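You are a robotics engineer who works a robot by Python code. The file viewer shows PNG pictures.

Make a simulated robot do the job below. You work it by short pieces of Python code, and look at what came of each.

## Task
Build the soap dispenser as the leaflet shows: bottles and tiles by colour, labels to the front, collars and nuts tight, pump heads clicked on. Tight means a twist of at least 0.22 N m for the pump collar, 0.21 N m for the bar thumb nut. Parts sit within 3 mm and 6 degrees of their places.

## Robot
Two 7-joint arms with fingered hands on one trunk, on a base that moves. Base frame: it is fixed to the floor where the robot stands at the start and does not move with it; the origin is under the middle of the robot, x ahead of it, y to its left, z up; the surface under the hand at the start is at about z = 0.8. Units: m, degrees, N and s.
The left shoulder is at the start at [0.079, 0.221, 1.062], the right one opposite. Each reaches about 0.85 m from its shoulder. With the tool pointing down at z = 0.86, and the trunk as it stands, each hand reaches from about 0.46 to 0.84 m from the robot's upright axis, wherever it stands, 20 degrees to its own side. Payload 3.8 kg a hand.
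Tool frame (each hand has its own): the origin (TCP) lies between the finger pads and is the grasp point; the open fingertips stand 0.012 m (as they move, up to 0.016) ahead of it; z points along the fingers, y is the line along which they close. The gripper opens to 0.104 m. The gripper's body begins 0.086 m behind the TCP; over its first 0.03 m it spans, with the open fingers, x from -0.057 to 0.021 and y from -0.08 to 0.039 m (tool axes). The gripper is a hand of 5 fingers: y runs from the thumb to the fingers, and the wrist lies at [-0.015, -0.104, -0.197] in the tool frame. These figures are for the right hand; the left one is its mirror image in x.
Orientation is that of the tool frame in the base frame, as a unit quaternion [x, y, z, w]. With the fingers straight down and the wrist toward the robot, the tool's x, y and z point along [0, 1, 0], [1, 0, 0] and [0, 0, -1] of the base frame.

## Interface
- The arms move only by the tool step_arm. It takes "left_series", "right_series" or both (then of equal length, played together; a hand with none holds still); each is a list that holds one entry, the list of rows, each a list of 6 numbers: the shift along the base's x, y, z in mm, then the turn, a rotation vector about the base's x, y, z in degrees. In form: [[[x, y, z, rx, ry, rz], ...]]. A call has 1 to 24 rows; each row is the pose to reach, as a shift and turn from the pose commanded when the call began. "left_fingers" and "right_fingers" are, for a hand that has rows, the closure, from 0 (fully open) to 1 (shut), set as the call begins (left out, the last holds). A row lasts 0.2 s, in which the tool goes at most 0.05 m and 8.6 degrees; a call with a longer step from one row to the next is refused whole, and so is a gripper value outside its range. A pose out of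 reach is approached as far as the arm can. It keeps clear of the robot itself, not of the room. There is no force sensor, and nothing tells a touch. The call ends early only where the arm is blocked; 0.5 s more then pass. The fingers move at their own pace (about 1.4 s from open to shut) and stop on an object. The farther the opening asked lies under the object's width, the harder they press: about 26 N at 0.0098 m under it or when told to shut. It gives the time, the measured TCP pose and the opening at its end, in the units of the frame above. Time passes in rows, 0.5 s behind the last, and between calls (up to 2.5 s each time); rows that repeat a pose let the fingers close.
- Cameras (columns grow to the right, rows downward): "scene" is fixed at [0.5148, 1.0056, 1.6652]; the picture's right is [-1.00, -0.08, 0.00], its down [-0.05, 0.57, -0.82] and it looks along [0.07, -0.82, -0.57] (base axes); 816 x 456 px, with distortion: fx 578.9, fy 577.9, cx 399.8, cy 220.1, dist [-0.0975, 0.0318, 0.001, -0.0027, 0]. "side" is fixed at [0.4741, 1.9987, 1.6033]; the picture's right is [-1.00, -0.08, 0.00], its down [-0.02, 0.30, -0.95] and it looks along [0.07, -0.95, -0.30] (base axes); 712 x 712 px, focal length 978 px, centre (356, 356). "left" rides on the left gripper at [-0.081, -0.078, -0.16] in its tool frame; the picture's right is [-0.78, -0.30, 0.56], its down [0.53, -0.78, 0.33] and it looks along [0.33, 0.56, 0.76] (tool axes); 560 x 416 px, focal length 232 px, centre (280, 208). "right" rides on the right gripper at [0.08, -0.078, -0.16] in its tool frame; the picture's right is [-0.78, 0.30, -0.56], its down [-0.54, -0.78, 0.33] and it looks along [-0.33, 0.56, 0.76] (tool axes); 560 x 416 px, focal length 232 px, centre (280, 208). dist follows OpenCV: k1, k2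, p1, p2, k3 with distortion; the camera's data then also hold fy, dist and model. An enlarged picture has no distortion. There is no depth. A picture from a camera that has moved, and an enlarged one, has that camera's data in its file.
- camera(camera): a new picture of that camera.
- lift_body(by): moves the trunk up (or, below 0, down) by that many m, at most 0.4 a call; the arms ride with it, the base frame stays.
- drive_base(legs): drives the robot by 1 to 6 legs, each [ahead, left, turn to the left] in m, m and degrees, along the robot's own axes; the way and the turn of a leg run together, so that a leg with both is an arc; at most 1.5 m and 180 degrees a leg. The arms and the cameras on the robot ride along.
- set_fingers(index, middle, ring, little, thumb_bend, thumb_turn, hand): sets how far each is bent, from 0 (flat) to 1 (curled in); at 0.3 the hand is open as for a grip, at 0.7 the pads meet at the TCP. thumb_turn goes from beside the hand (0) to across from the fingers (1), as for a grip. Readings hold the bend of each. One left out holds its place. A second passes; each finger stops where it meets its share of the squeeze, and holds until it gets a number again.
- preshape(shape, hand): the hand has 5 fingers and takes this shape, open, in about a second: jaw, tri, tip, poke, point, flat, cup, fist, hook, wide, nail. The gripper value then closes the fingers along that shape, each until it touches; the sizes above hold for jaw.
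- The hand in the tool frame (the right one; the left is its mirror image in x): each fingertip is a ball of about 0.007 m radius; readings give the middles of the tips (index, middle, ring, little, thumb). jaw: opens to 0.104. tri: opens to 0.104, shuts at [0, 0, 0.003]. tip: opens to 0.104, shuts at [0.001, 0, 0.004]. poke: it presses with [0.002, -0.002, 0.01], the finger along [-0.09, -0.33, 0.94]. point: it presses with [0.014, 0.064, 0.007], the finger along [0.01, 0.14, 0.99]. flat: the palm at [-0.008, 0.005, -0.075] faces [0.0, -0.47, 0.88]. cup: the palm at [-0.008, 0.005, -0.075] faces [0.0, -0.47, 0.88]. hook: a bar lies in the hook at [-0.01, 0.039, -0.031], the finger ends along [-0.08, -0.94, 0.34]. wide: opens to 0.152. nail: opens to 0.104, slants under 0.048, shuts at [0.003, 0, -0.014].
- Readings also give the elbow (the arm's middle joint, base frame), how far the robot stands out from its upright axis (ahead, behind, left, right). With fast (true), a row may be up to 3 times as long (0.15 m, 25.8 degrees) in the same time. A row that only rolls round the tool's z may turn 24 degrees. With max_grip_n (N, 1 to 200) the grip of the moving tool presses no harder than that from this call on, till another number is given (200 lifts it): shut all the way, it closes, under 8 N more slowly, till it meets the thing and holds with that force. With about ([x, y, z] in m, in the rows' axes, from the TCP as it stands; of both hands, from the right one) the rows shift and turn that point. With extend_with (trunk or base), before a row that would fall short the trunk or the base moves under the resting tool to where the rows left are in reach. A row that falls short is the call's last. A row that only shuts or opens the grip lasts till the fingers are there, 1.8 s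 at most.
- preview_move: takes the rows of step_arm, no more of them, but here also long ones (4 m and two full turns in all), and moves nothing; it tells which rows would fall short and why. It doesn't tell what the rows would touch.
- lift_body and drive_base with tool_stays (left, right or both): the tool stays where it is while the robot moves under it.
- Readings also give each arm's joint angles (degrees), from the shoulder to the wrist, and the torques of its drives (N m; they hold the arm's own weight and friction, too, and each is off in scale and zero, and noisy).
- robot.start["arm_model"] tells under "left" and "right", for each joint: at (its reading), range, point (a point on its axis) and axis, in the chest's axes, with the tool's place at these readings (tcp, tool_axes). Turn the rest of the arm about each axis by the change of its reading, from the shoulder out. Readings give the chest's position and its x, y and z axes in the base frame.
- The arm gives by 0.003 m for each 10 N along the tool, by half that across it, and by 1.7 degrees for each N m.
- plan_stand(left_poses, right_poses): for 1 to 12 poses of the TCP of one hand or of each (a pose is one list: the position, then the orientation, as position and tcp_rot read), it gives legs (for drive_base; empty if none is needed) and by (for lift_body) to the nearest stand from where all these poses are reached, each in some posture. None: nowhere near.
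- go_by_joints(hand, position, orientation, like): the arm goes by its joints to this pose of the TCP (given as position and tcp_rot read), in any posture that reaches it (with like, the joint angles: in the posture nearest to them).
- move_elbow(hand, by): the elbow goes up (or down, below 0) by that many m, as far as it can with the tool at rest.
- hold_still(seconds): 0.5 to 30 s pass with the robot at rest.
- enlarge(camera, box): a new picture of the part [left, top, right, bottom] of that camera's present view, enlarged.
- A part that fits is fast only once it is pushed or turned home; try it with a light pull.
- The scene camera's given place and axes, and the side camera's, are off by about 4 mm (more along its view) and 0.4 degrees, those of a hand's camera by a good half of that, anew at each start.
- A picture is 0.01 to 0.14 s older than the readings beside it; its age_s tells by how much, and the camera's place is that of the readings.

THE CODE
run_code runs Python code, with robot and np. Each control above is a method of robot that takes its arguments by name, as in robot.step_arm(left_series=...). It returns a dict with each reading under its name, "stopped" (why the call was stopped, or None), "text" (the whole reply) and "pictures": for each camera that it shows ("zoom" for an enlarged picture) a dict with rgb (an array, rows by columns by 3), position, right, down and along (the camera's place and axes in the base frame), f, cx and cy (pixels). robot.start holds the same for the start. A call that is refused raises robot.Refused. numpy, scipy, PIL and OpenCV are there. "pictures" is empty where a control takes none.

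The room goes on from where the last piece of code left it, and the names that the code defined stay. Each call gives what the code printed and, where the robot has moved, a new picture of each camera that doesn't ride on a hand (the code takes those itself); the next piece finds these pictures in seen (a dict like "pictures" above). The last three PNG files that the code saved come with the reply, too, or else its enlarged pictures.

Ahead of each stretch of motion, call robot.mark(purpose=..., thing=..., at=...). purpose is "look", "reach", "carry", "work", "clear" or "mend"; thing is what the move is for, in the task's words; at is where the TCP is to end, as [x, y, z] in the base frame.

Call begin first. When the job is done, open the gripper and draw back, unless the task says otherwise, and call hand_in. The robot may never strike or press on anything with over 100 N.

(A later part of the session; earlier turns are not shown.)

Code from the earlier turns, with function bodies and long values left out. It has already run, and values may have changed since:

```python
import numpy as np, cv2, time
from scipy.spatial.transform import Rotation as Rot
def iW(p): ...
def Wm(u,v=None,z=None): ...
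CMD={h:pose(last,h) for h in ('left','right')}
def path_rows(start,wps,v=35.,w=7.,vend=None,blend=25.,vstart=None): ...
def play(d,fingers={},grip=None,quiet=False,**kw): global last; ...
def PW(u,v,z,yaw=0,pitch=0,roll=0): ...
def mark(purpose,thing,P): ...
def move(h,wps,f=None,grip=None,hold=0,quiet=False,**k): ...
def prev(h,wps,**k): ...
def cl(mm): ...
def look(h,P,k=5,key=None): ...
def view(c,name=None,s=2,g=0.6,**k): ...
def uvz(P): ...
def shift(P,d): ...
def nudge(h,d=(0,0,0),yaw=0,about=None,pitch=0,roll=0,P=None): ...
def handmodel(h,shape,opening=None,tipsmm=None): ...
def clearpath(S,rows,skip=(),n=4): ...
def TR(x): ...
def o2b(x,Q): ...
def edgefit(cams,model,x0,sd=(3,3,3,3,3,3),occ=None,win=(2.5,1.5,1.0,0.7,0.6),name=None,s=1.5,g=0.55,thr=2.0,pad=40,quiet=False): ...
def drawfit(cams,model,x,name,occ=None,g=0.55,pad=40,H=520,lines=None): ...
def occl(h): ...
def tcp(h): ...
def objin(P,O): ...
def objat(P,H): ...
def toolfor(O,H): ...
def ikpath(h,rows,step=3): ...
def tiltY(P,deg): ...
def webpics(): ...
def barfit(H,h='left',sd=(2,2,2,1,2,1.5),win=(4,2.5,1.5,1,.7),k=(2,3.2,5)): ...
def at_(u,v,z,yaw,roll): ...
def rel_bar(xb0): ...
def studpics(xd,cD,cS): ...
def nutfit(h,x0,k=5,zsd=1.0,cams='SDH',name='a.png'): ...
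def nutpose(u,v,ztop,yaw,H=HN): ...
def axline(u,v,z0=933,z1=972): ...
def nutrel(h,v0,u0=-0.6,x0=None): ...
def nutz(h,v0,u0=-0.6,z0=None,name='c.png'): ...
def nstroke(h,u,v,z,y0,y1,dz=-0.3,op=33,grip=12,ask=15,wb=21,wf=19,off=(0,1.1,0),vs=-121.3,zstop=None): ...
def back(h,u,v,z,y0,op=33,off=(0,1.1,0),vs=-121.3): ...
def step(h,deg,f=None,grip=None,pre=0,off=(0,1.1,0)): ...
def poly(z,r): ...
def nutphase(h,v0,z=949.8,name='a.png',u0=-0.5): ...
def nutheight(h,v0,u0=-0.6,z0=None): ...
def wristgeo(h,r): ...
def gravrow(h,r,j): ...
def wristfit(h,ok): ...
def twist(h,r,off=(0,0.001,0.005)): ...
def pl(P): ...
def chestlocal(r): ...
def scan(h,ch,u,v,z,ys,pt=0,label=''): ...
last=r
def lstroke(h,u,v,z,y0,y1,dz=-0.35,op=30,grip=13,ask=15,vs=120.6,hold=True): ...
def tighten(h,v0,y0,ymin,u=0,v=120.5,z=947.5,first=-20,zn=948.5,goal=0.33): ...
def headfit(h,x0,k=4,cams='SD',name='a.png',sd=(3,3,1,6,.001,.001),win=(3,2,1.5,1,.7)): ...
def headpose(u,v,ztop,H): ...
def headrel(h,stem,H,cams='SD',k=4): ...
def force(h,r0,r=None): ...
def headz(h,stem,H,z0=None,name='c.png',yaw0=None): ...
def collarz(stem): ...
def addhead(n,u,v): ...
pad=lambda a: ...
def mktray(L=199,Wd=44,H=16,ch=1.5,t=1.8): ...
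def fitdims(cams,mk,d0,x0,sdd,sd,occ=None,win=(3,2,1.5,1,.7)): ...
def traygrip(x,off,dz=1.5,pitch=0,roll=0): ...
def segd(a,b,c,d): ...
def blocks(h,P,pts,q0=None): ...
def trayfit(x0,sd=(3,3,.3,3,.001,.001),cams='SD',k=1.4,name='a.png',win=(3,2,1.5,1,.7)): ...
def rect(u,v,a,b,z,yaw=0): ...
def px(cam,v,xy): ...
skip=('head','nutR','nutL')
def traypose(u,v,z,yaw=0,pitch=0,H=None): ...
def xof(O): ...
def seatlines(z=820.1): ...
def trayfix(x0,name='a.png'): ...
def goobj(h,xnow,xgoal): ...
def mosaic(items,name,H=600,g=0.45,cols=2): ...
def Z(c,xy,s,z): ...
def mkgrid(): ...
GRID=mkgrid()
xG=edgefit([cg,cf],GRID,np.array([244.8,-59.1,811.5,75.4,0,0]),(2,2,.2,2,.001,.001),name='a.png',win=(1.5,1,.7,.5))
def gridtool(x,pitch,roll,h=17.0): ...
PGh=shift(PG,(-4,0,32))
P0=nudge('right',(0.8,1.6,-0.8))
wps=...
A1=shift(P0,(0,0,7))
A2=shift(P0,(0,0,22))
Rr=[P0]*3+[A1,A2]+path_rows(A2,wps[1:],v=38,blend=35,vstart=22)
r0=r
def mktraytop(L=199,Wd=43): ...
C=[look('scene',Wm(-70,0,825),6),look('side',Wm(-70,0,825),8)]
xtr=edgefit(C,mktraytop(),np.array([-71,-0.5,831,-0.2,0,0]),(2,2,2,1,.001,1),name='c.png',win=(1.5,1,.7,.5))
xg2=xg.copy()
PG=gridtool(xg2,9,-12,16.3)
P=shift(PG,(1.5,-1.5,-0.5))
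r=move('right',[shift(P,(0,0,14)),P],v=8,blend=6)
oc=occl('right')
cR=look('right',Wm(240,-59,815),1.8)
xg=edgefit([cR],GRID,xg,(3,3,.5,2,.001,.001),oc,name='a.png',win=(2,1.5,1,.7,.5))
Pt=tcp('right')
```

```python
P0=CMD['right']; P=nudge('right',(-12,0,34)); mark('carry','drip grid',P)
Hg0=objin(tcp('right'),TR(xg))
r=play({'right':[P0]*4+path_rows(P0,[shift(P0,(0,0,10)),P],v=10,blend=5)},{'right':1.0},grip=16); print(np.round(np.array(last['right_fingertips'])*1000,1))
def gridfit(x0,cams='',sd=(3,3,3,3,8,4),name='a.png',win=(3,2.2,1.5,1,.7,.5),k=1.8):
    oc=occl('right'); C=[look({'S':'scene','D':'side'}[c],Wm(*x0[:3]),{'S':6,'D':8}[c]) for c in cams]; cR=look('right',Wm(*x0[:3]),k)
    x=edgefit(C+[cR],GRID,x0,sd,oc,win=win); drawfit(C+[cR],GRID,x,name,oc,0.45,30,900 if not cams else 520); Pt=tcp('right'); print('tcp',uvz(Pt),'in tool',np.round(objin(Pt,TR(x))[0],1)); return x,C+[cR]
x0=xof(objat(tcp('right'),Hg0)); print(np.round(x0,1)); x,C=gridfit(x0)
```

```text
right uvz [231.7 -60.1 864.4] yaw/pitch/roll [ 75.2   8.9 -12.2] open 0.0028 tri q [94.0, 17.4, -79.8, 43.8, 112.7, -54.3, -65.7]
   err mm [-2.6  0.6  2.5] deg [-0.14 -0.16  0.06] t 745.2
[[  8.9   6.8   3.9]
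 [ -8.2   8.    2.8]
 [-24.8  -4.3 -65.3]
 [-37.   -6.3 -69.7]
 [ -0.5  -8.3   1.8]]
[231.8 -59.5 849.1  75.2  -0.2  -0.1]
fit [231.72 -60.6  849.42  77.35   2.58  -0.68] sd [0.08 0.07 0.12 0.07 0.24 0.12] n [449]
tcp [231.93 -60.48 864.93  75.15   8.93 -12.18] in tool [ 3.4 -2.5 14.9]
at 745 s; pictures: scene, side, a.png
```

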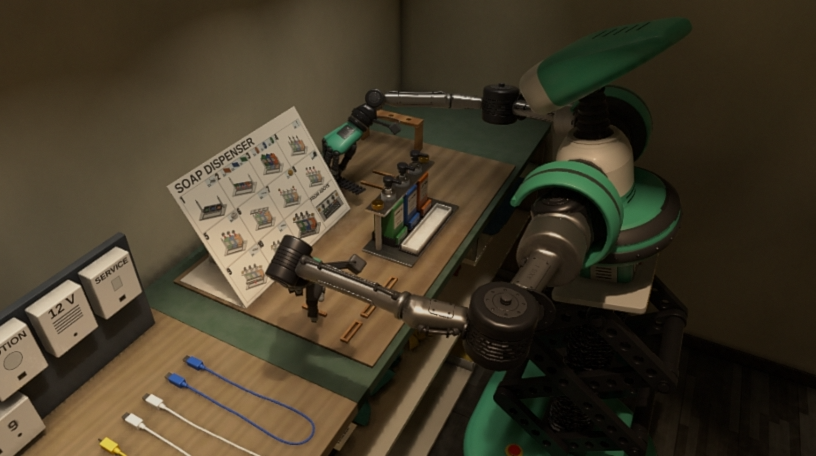

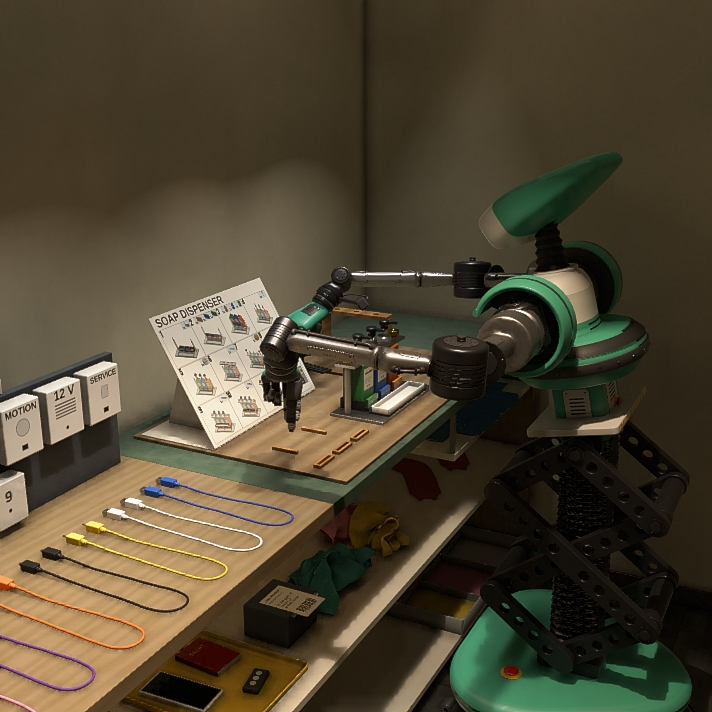

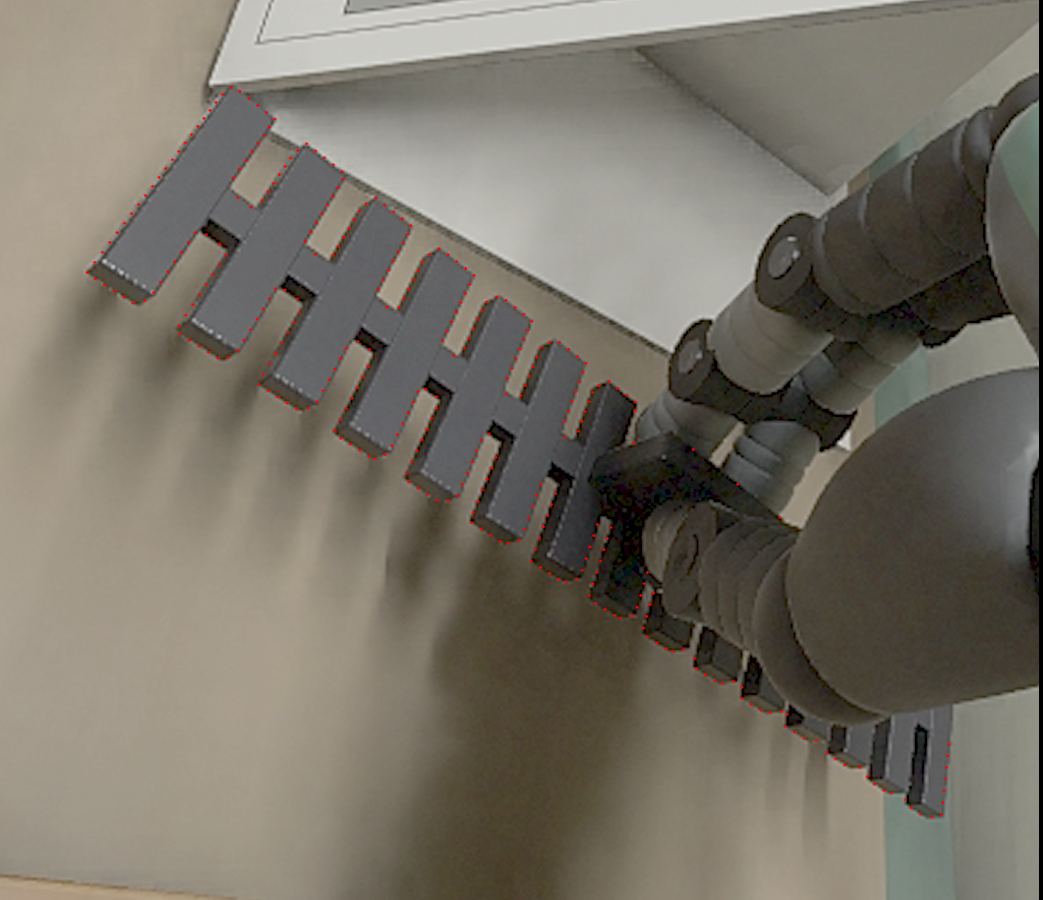

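```python
HG=objin(tcp('right'),TR(x))
def gridpose(u,v,z,yaw=0,pitch=0,roll=0): return toolfor(TR(np.array([u,v,z,yaw,pitch,roll])),HG)
g=np.array([(a,b,-2) for a in (-15,0,15) for b in np.linspace(-92,92,17)])
SGR=np.c_[HG[0]+HG[1].apply(g),np.full(len(g),3.5)]
wps=[gridpose(205,-72,910,76),gridpose(135,-72,1010,62),gridpose(30,-52,1024,34),gridpose(-92,-22,1018,6),gridpose(-104,-4,930,0),gridpose(-82,-1,872,-0.4),gridpose(-71.5,-0.7,846,-0.4)]
Rr=path_rows(CMD['right'],wps,v=34,w=6.5,blend=35)
print(len(Rr),uvz(wps[-1])); print(clearpath(SGR,Rr,skip,6)); print(clearpath(handmodel('right','tri',4),Rr,skip,5)); ikpath('right',Rr,1); prev('right',wps,v=34,w=6.5,blend=35)
```

```text
21 [-70.64  -1.07 861.48  -2.07   6.27 -11.6 ]
[(9.3, 'tray', (-86, -17, 33), 20), (14.7, 'tiles', (94, 11, 0), 20), (21.6, 'pockets', (94, 11, 0), 20), (21.8, 'slots', (94, 11, 0), 20), (25.6, 'b_green', (94, 11, 0), 20), (26.0, 'base', (-86, -17, 33), 20)]
[(6.7, 'b_blue', (-8, 32, -30), 20), (9.3, 'bar', (-8, 34, -62), 20), (16.0, 'h_bluen', (-8, 35, -78), 18), (17.0, 'tray', (9, 7, 5), 20), (17.2, 'c_blue', (-8, 34, -62), 20)]
ik margin/elbow z 42/1045 45/1048 49/1054 51/1061 49/1072 48/1084 47/1093 42/1103 36/1116 31/1132 26/1152 22/1177 20/1206 18/1234 17/1251 16/1251 16/1245 17/1232 19/1211 20/1192 21/1178 21/1177 [ 122.   11. -111.  123.   61.  -92.  112.]
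every row is in reach
right fingertips at the last pose, as now bent (base frame): [[0.551, -0.141, 0.858], [0.545, -0.156, 0.862], [0.525, -0.151, 0.93], [0.52, -0.16, 0.938], [0.534, -0.143, 0.86]]
at 745 s; pictures: scene, side
```

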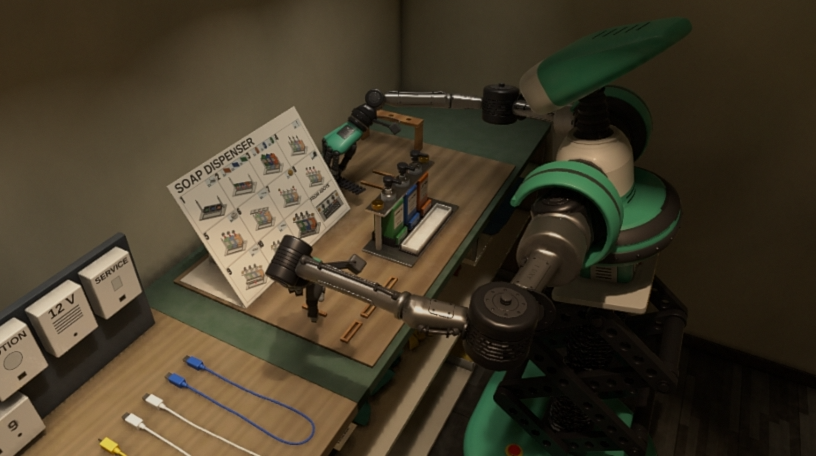

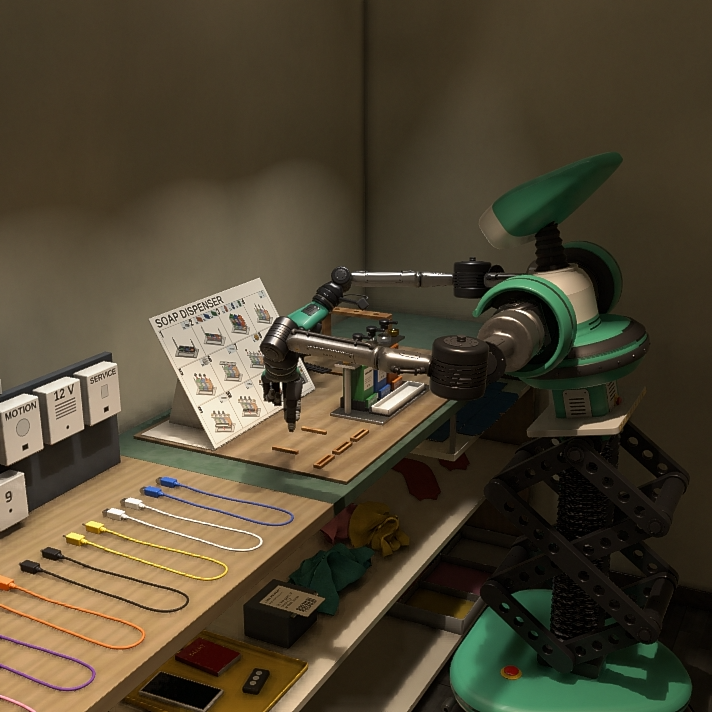

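```python
wps=[gridpose(205,-72,910,76,2.5),gridpose(135,-72,1012,62,2),gridpose(30,-52,1026,34,1),gridpose(-92,-22,1020,6,1),gridpose(-104,-4,930,0,2),gridpose(-83,-1,872,-0.4,2.5),gridpose(-71.5,-0.7,844,-0.4,2.5)]
Rr=path_rows(CMD['right'],wps,v=34,w=6.5,blend=35); print(clearpath(SGR,Rr,skip,2),clearpath(handmodel('right','tri',4),Rr,skip,2))
mark('carry','drip grid',wps[-1])
r=play({'right':Rr}); r0=r; print(np.round(np.array(last['right_fingertips'])*1000,1))
x0=xof(objat(tcp('right'),HG)); print(np.round(x0,1)); x,C=gridfit(x0,'SD',sd=(3,3,3,3,5,3))
```

```text
[(6.6, 'tray', (-86, -17, 33), 21), (14.6, 'tiles', (94, 11, 0), 21)] [(8.9, 'b_blue', (-8, 32, -30), 21), (12.9, 'bar', (-8, 34, -62), 21)]
right uvz [-70.8  -0.5 862.2] yaw/pitch/roll [ -2.8   8.8 -11.5] open 0.0032 tri q [123.7, 9.8, -112.3, 123.6, 60.3, -92.1, 114.3]
   err mm [0.6 0.6 2.7] deg [-0.02  0.03 -0.2 ] t 750.1
[[  8.2   7.2   4. ]
 [ -7.9   6.7   3. ]
 [-24.5  -4.1 -66.4]
 [-37.2  -6.  -71. ]
 [  0.9  -7.9   2.4]]
[-70.6   0.  846.8  -0.6   2.5  -0. ]
fit [-69.73   0.07 845.69  -2.46   2.89  -0.85] sd [0.04 0.04 0.04 0.04 0.12 0.03] n [448, 261, 446]
tcp [-70.45  -0.33 862.31  -2.76   8.8  -11.55] in tool [ 3.8 -1.8 16.1]
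at 750 s; pictures: scene, side, a.png
```

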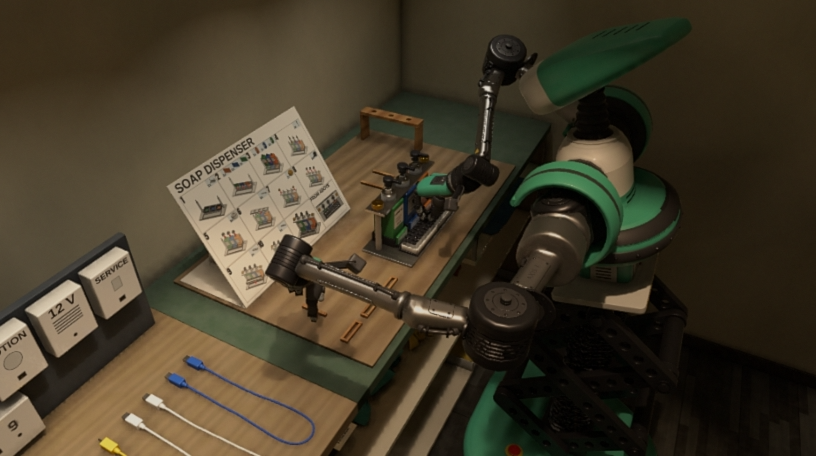

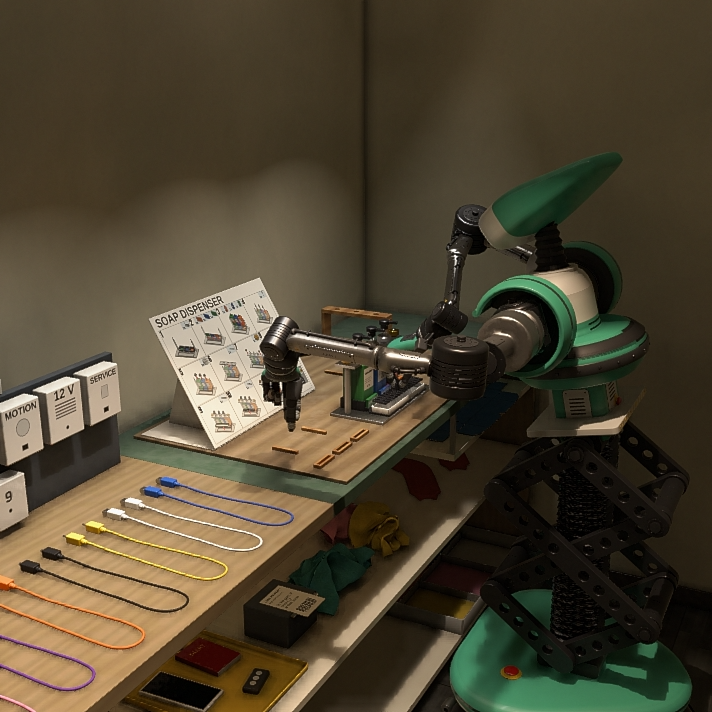

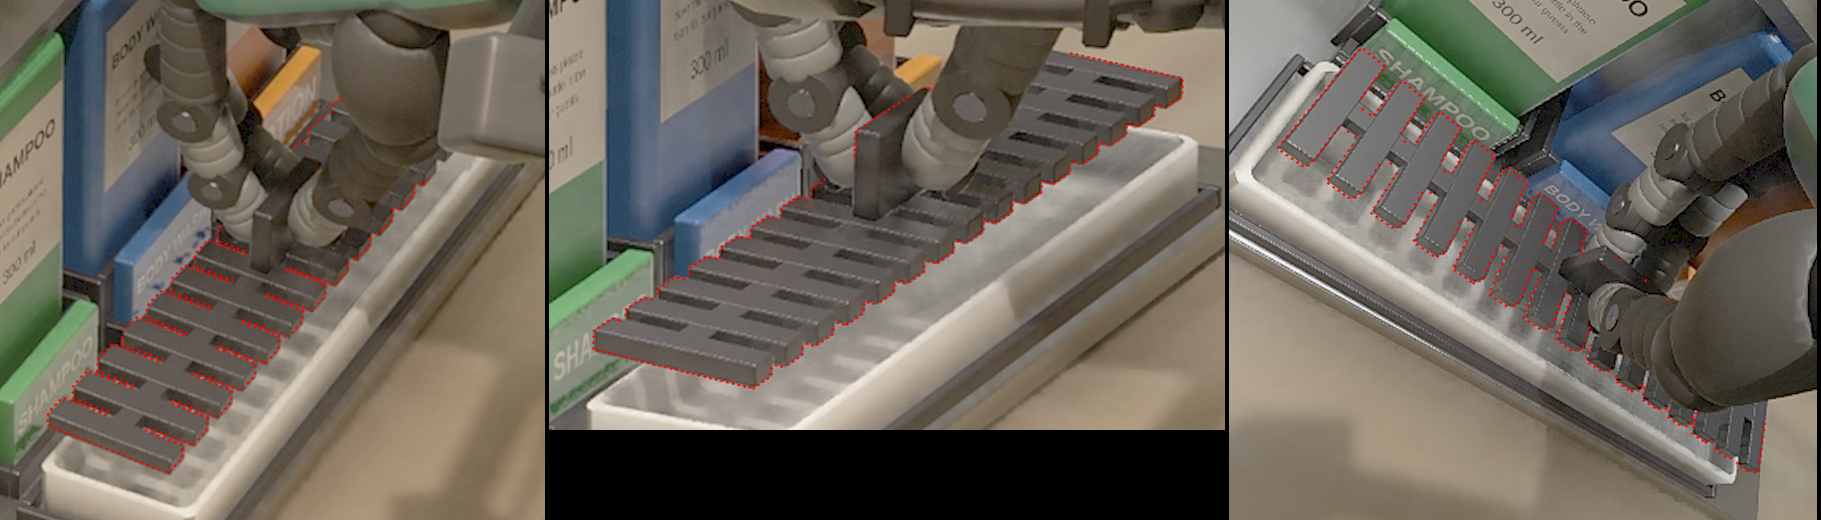

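```python
def gridfix(x0,name='a.png',win=(2,1.5,1,.7,.5)):
    oc=occl('right'); C=[look('scene',Wm(*x0[:3]),6),look('side',Wm(*x0[:3]),8)]
    x=edgefit(C,GRID,x0,(2,2,2,2,3,2),oc,win=win); drawfit(C,GRID,x,name,oc,0.5,40,720,[rect(xtr[0],xtr[1],38,194,831.3,xtr[3])])
    q=iW(o2b(x,np.array([[17.5,94.5,-4],[-17.5,94.5,-4],[17.5,-94.5,-4],[-17.5,-94.5,-4]])))*1000
    print('bottom corners in tray',np.round(TR(xtr)[1].inv().apply(q-xtr[:3]),1).tolist()); return x
xf=gridfix(x,'c.png')
P=goobj('right',xf,np.array([-70.5,-1.3,838.3,-0.4,2.5,0])); mark('carry','drip grid',P)
r=move('right',[P],v=4); r0=r
xf=gridfix(np.array([-70.5,-1.3,838.3,-0.4,2.5,0]))
cR=look('right',Wm(-70,20,835),1.7); oc=occl('right'); drawfit([cR],GRID,xf,'b.png',oc,0.5,60,1000,[rect(xtr[0],xtr[1],38,194,831.3,xtr[3])])
```

```text
fit [-70.09   0.55 845.9   -2.42   2.93  -0.8 ] sd [0.07 0.12 0.08 0.04 0.12 0.03] n [430, 263]
bottom corners in tray [[21.4, 95.9, 10.0], [-13.5, 97.1, 8.2], [14.7, -93.0, 12.9], [-20.2, -91.8, 11.1]]
right uvz [-72.2  -3.  851.4] yaw/pitch/roll [ -0.5   8.3 -10.7] open 0.0032 tri q [123.0, 11.1, -113.6, 125.1, 57.7, -90.0, 114.1]
   err mm [-0.6  0.1 -0.5] deg [ 0.04  0.11 -0.09] t 751.2
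fit [-72.31  -0.36 840.15  -0.32   2.01   0.18] sd [0.08 0.15 0.09 0.05 0.15 0.04] n [290, 200]
bottom corners in tray [[15.7, 95.7, 5.6], [-19.3, 95.7, 4.4], [15.9, -93.3, 5.3], [-19.0, -93.3, 4.0]]
at 751 s; pictures: scene, side, c.png, a.png, b.png
```

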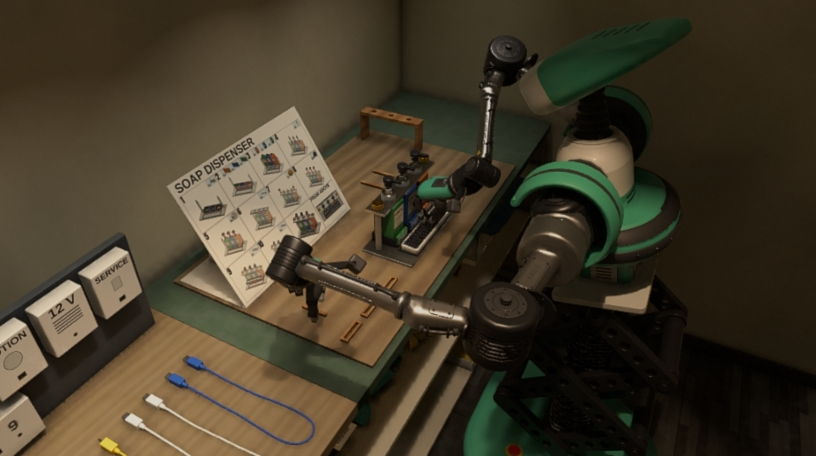

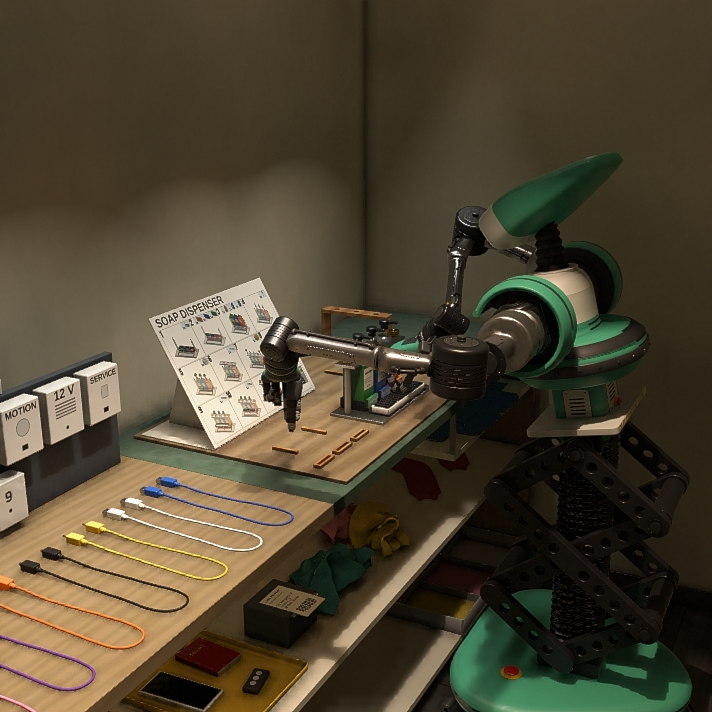

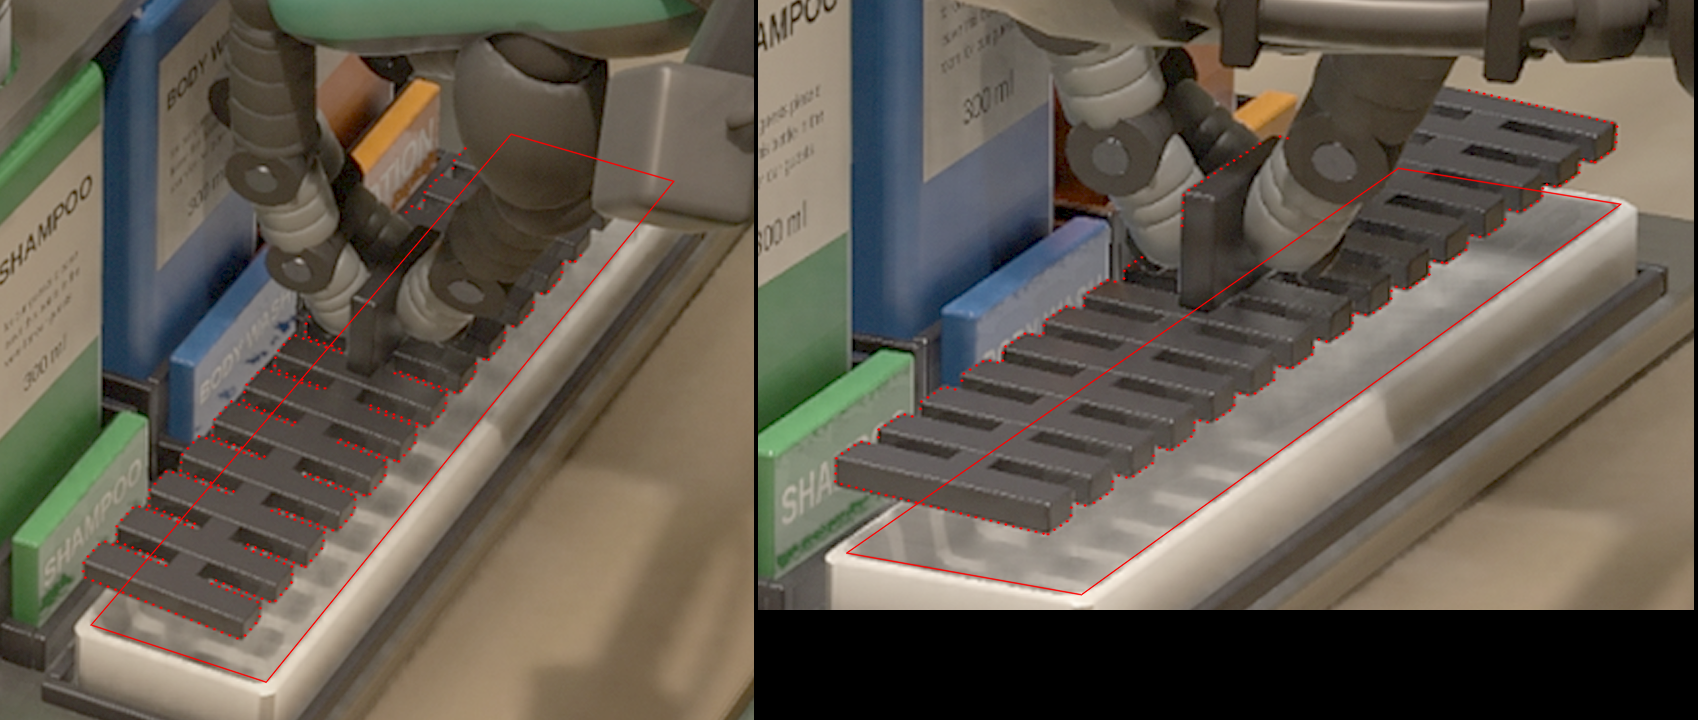

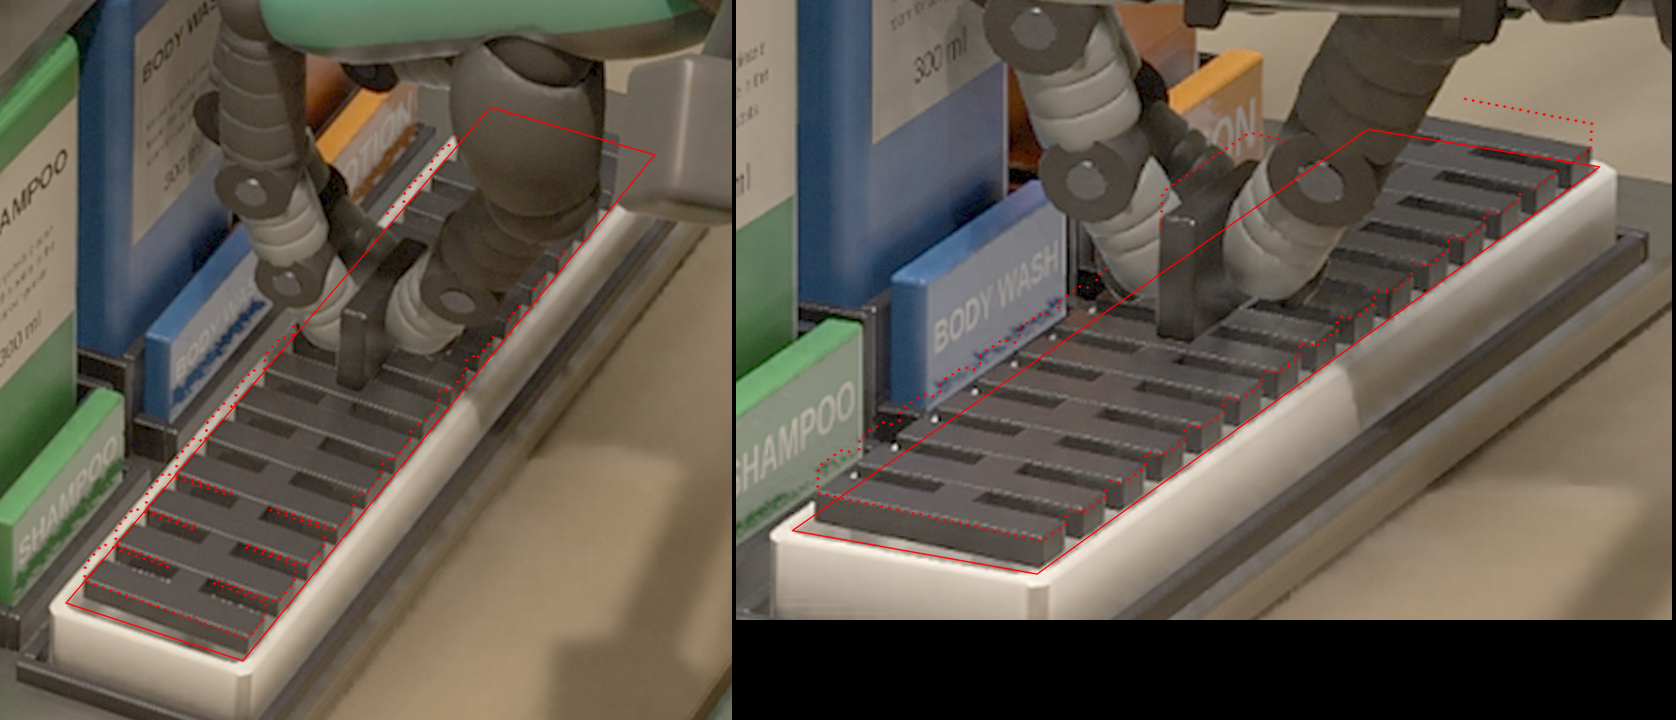

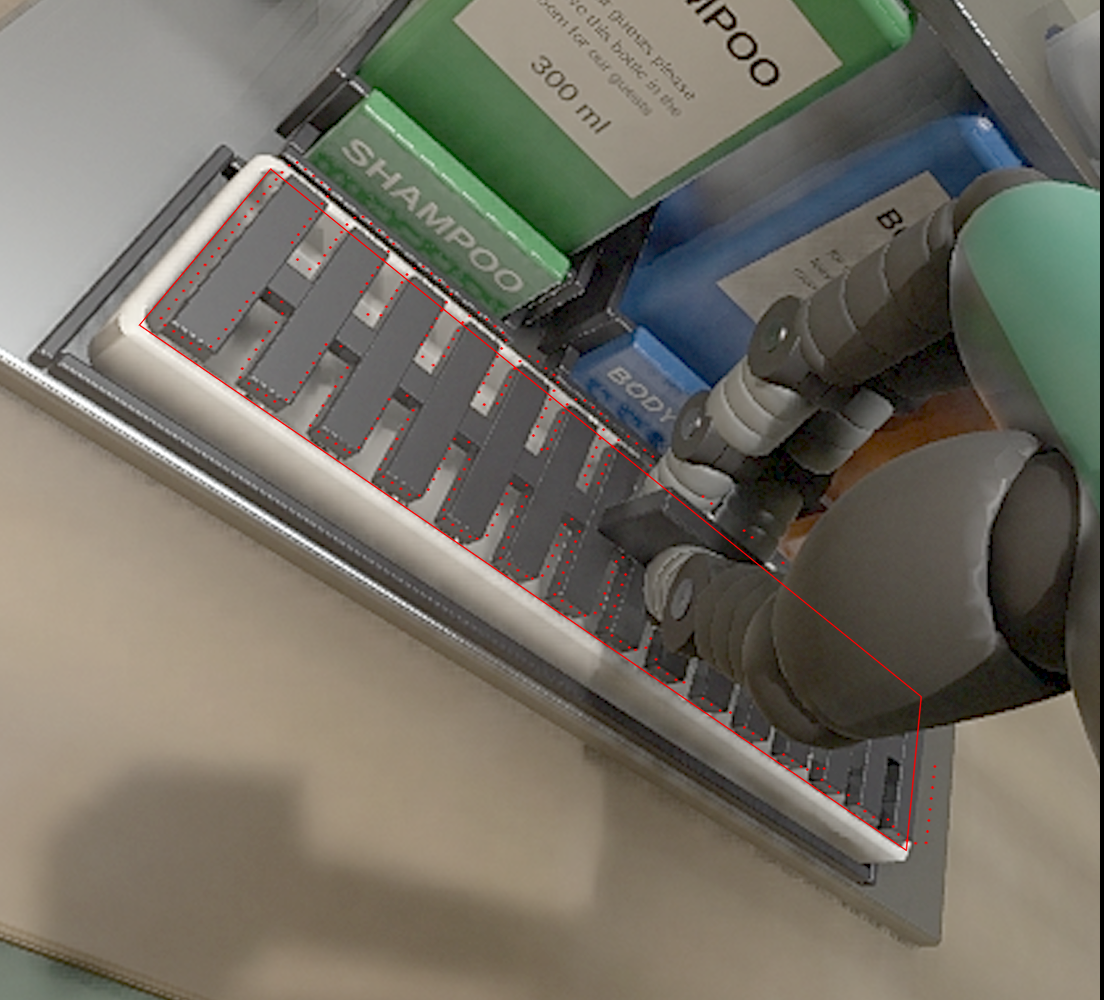

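```python
xf=gridfix(np.array([-71.5,-1.8,835.5,-0.3,2.3,0.1]),win=(1.5,1,.7,.5))
x,C=gridfit(xf,'SD',sd=(1,1,1,1,2,1),name='b.png',win=(1,.7,.5))
```

```text
fit [-72.02  -0.96 836.05  -0.47   2.97   0.11] sd [0.08 0.16 0.1  0.04 0.15 0.03] n [343, 246]
bottom corners in tray [[16.3, 95.1, 1.7], [-18.6, 95.1, -0.1], [16.0, -93.9, 1.6], [-18.9, -93.9, -0.2]]
fit [-71.75  -1.6  835.6   -0.46   2.73   0.11] sd [0.04 0.03 0.05 0.03 0.13 0.03] n [346, 242, 448]
tcp [-71.81  -2.75 851.35  -0.59   8.26 -10.7 ] in tool [ 4.  -2.2 15.1]
at 751 s; pictures: a.png, b.png
```

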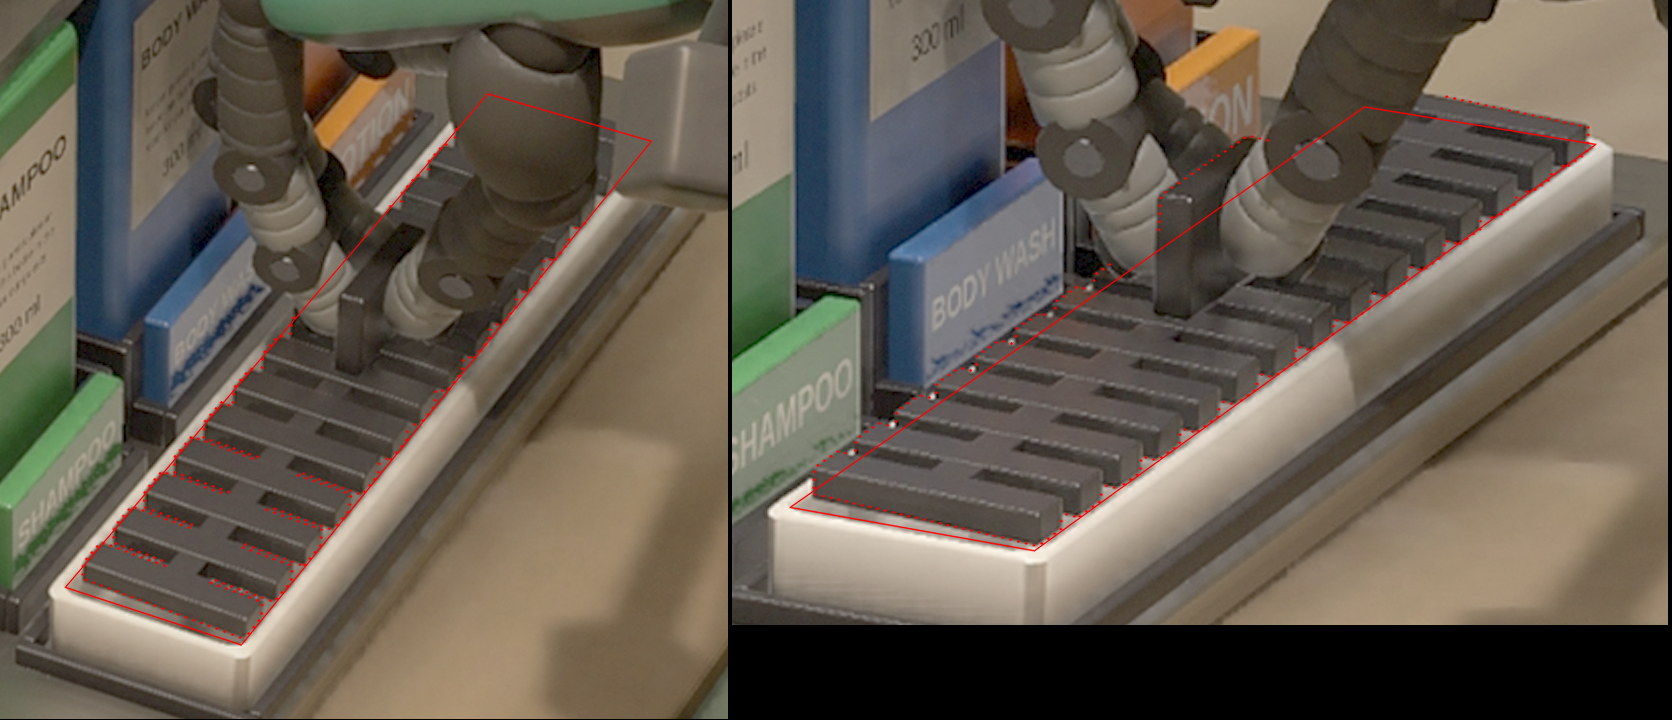

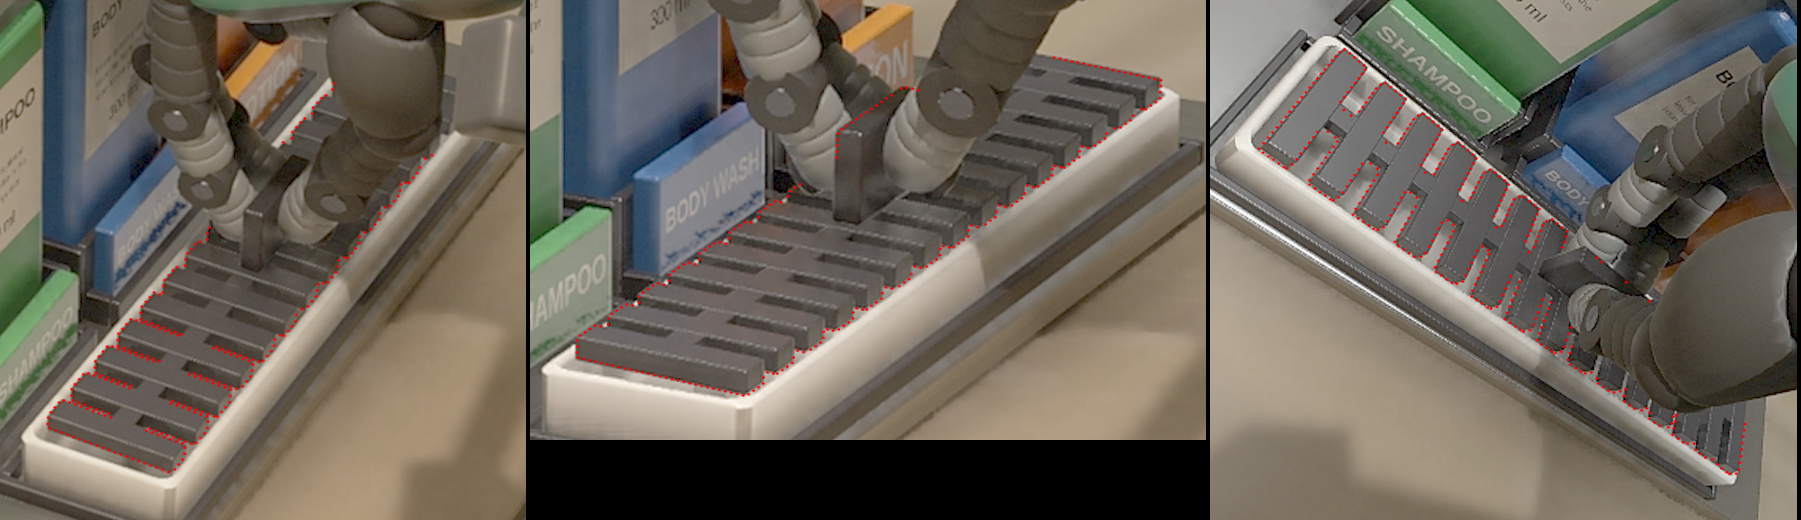

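```python
P1=nudge('right',(1.5,0.2,0)); P=shift(P1,(0,0,-11.3)); mark('carry','drip grid',P)
r=play({'right':[P1]+path_rows(P1,[P],v=2.4)}); print(force('right',r0))
x0=xof(objat(tcp('right'),objin(CMD['right'],TR(x)) if False else HG)); print(np.round(x0,1))
mosaic([('scene',(-70,80,828),8,45),('side',(-70,0,828),12,45),('right',(-70,70,828),3,50),('right',(-75,-70,828),4,50)],'a.png')
```

```text
right uvz [-71.2  -1.1 843.2] yaw/pitch/roll [ -0.5   8.3 -10.7] open 0.0032 tri q [121.8, 10.6, -114.6, 124.5, 56.4, -89.8, 114.7]
   err mm [-1.2  1.8  2.6] deg [ 0.04  0.11 -0.09] t 753.2
[-0.9 -0.2  0.7]
[-71.5  -1.8 827.6   1.5   2.    0.8]
at 753 s; pictures: scene, side, a.png
```

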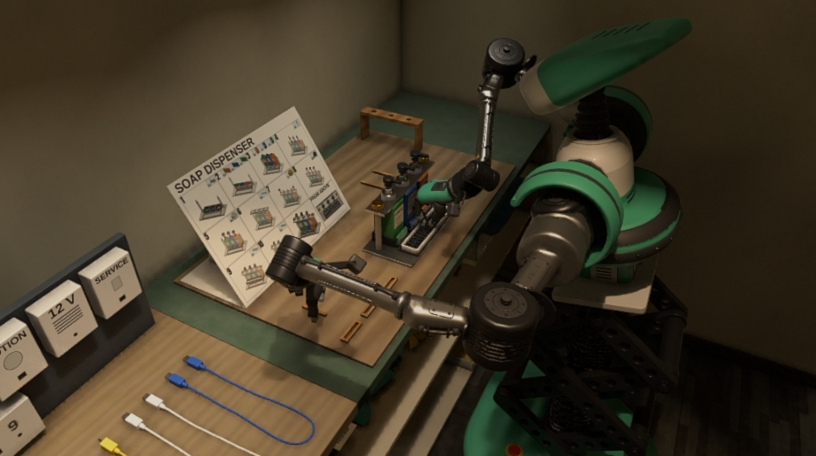

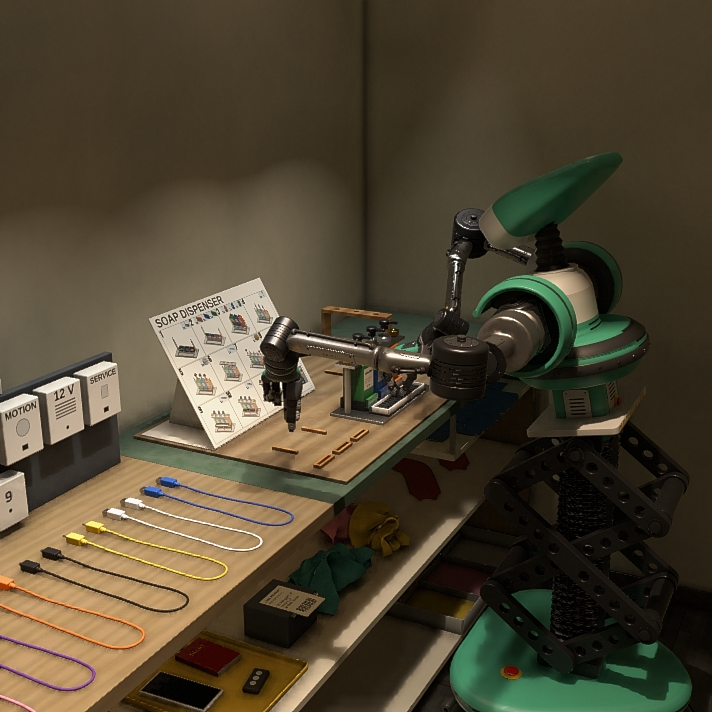

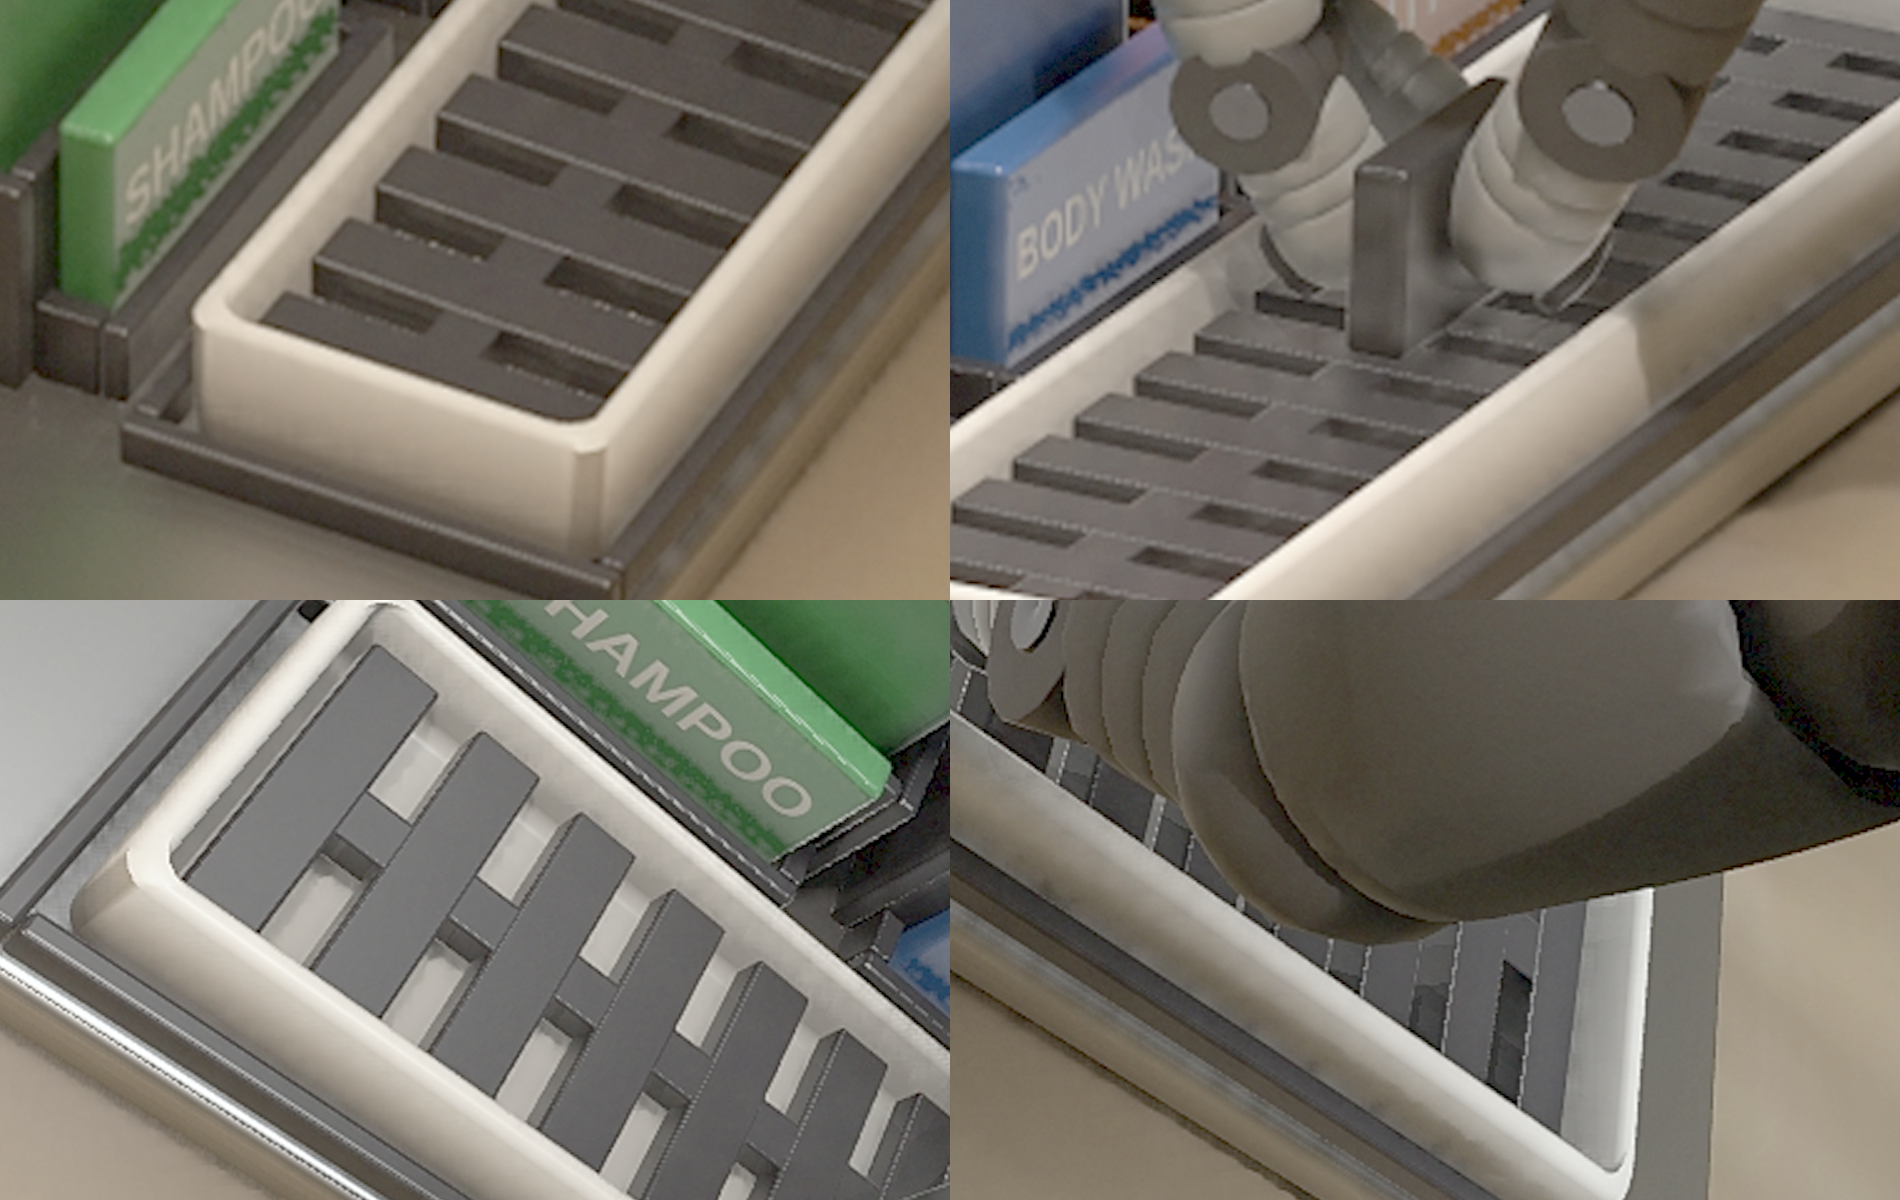

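```python
P=nudge('right',(0.5,-0.3,-4.2)); mark('carry','drip grid',P)
r=move('right',[P],v=1.8); print(force('right',r0))
def mkgridtop():
    pitch=(189-7.3)/14; Cv=[]
    for i in range(15):
        y=(i-7)*pitch; Cv.append(np.array([(4,y+3.65,0),(17.5,y+3.65,0),(17.5,y-3.65,0),(4,y-3.65,0)]))
    return {'curves':Cv,'pieces':[GRID['pieces'][-1]]}
GT=mkgridtop()
oc=occl('right'); C=[look('scene',Wm(-70,0,825),6),look('side',Wm(-70,0,825),8),look('right',Wm(-70,40,825),2)]
z0=uvz(tcp('right'))[2]-15.7
x=edgefit(C,GT,np.array([-70.8,-0.8,z0,-0.45,2,0.1]),(1,1,1,1,2,.5),oc,win=(1.5,1,.7,.5)); drawfit(C,GT,x,'a.png',oc,0.45,30,500)
mosaic([('right',(-70,100,820),5,36),('side',(-70,0,828),12,45)],'b.png')
```

```text
right uvz [-70.8  -2.7 840.2] yaw/pitch/roll [ -0.6   8.3 -10.6] open 0.0032 tri q [121.5, 10.7, -115.0, 124.5, 55.8, -89.5, 114.8]
   err mm [-1.2  0.6  3.8] deg [ 0.14  0.04 -0.17] t 754.1
[ 0.3 -0.8 -3.8]
fit [-70.5   -2.22 824.06  -0.56   0.12   0.07] sd [0.07 0.05 0.07 0.09 0.2  0.05] n [265, 263, 186]
at 754 s; pictures: scene, side, a.png, b.png
```

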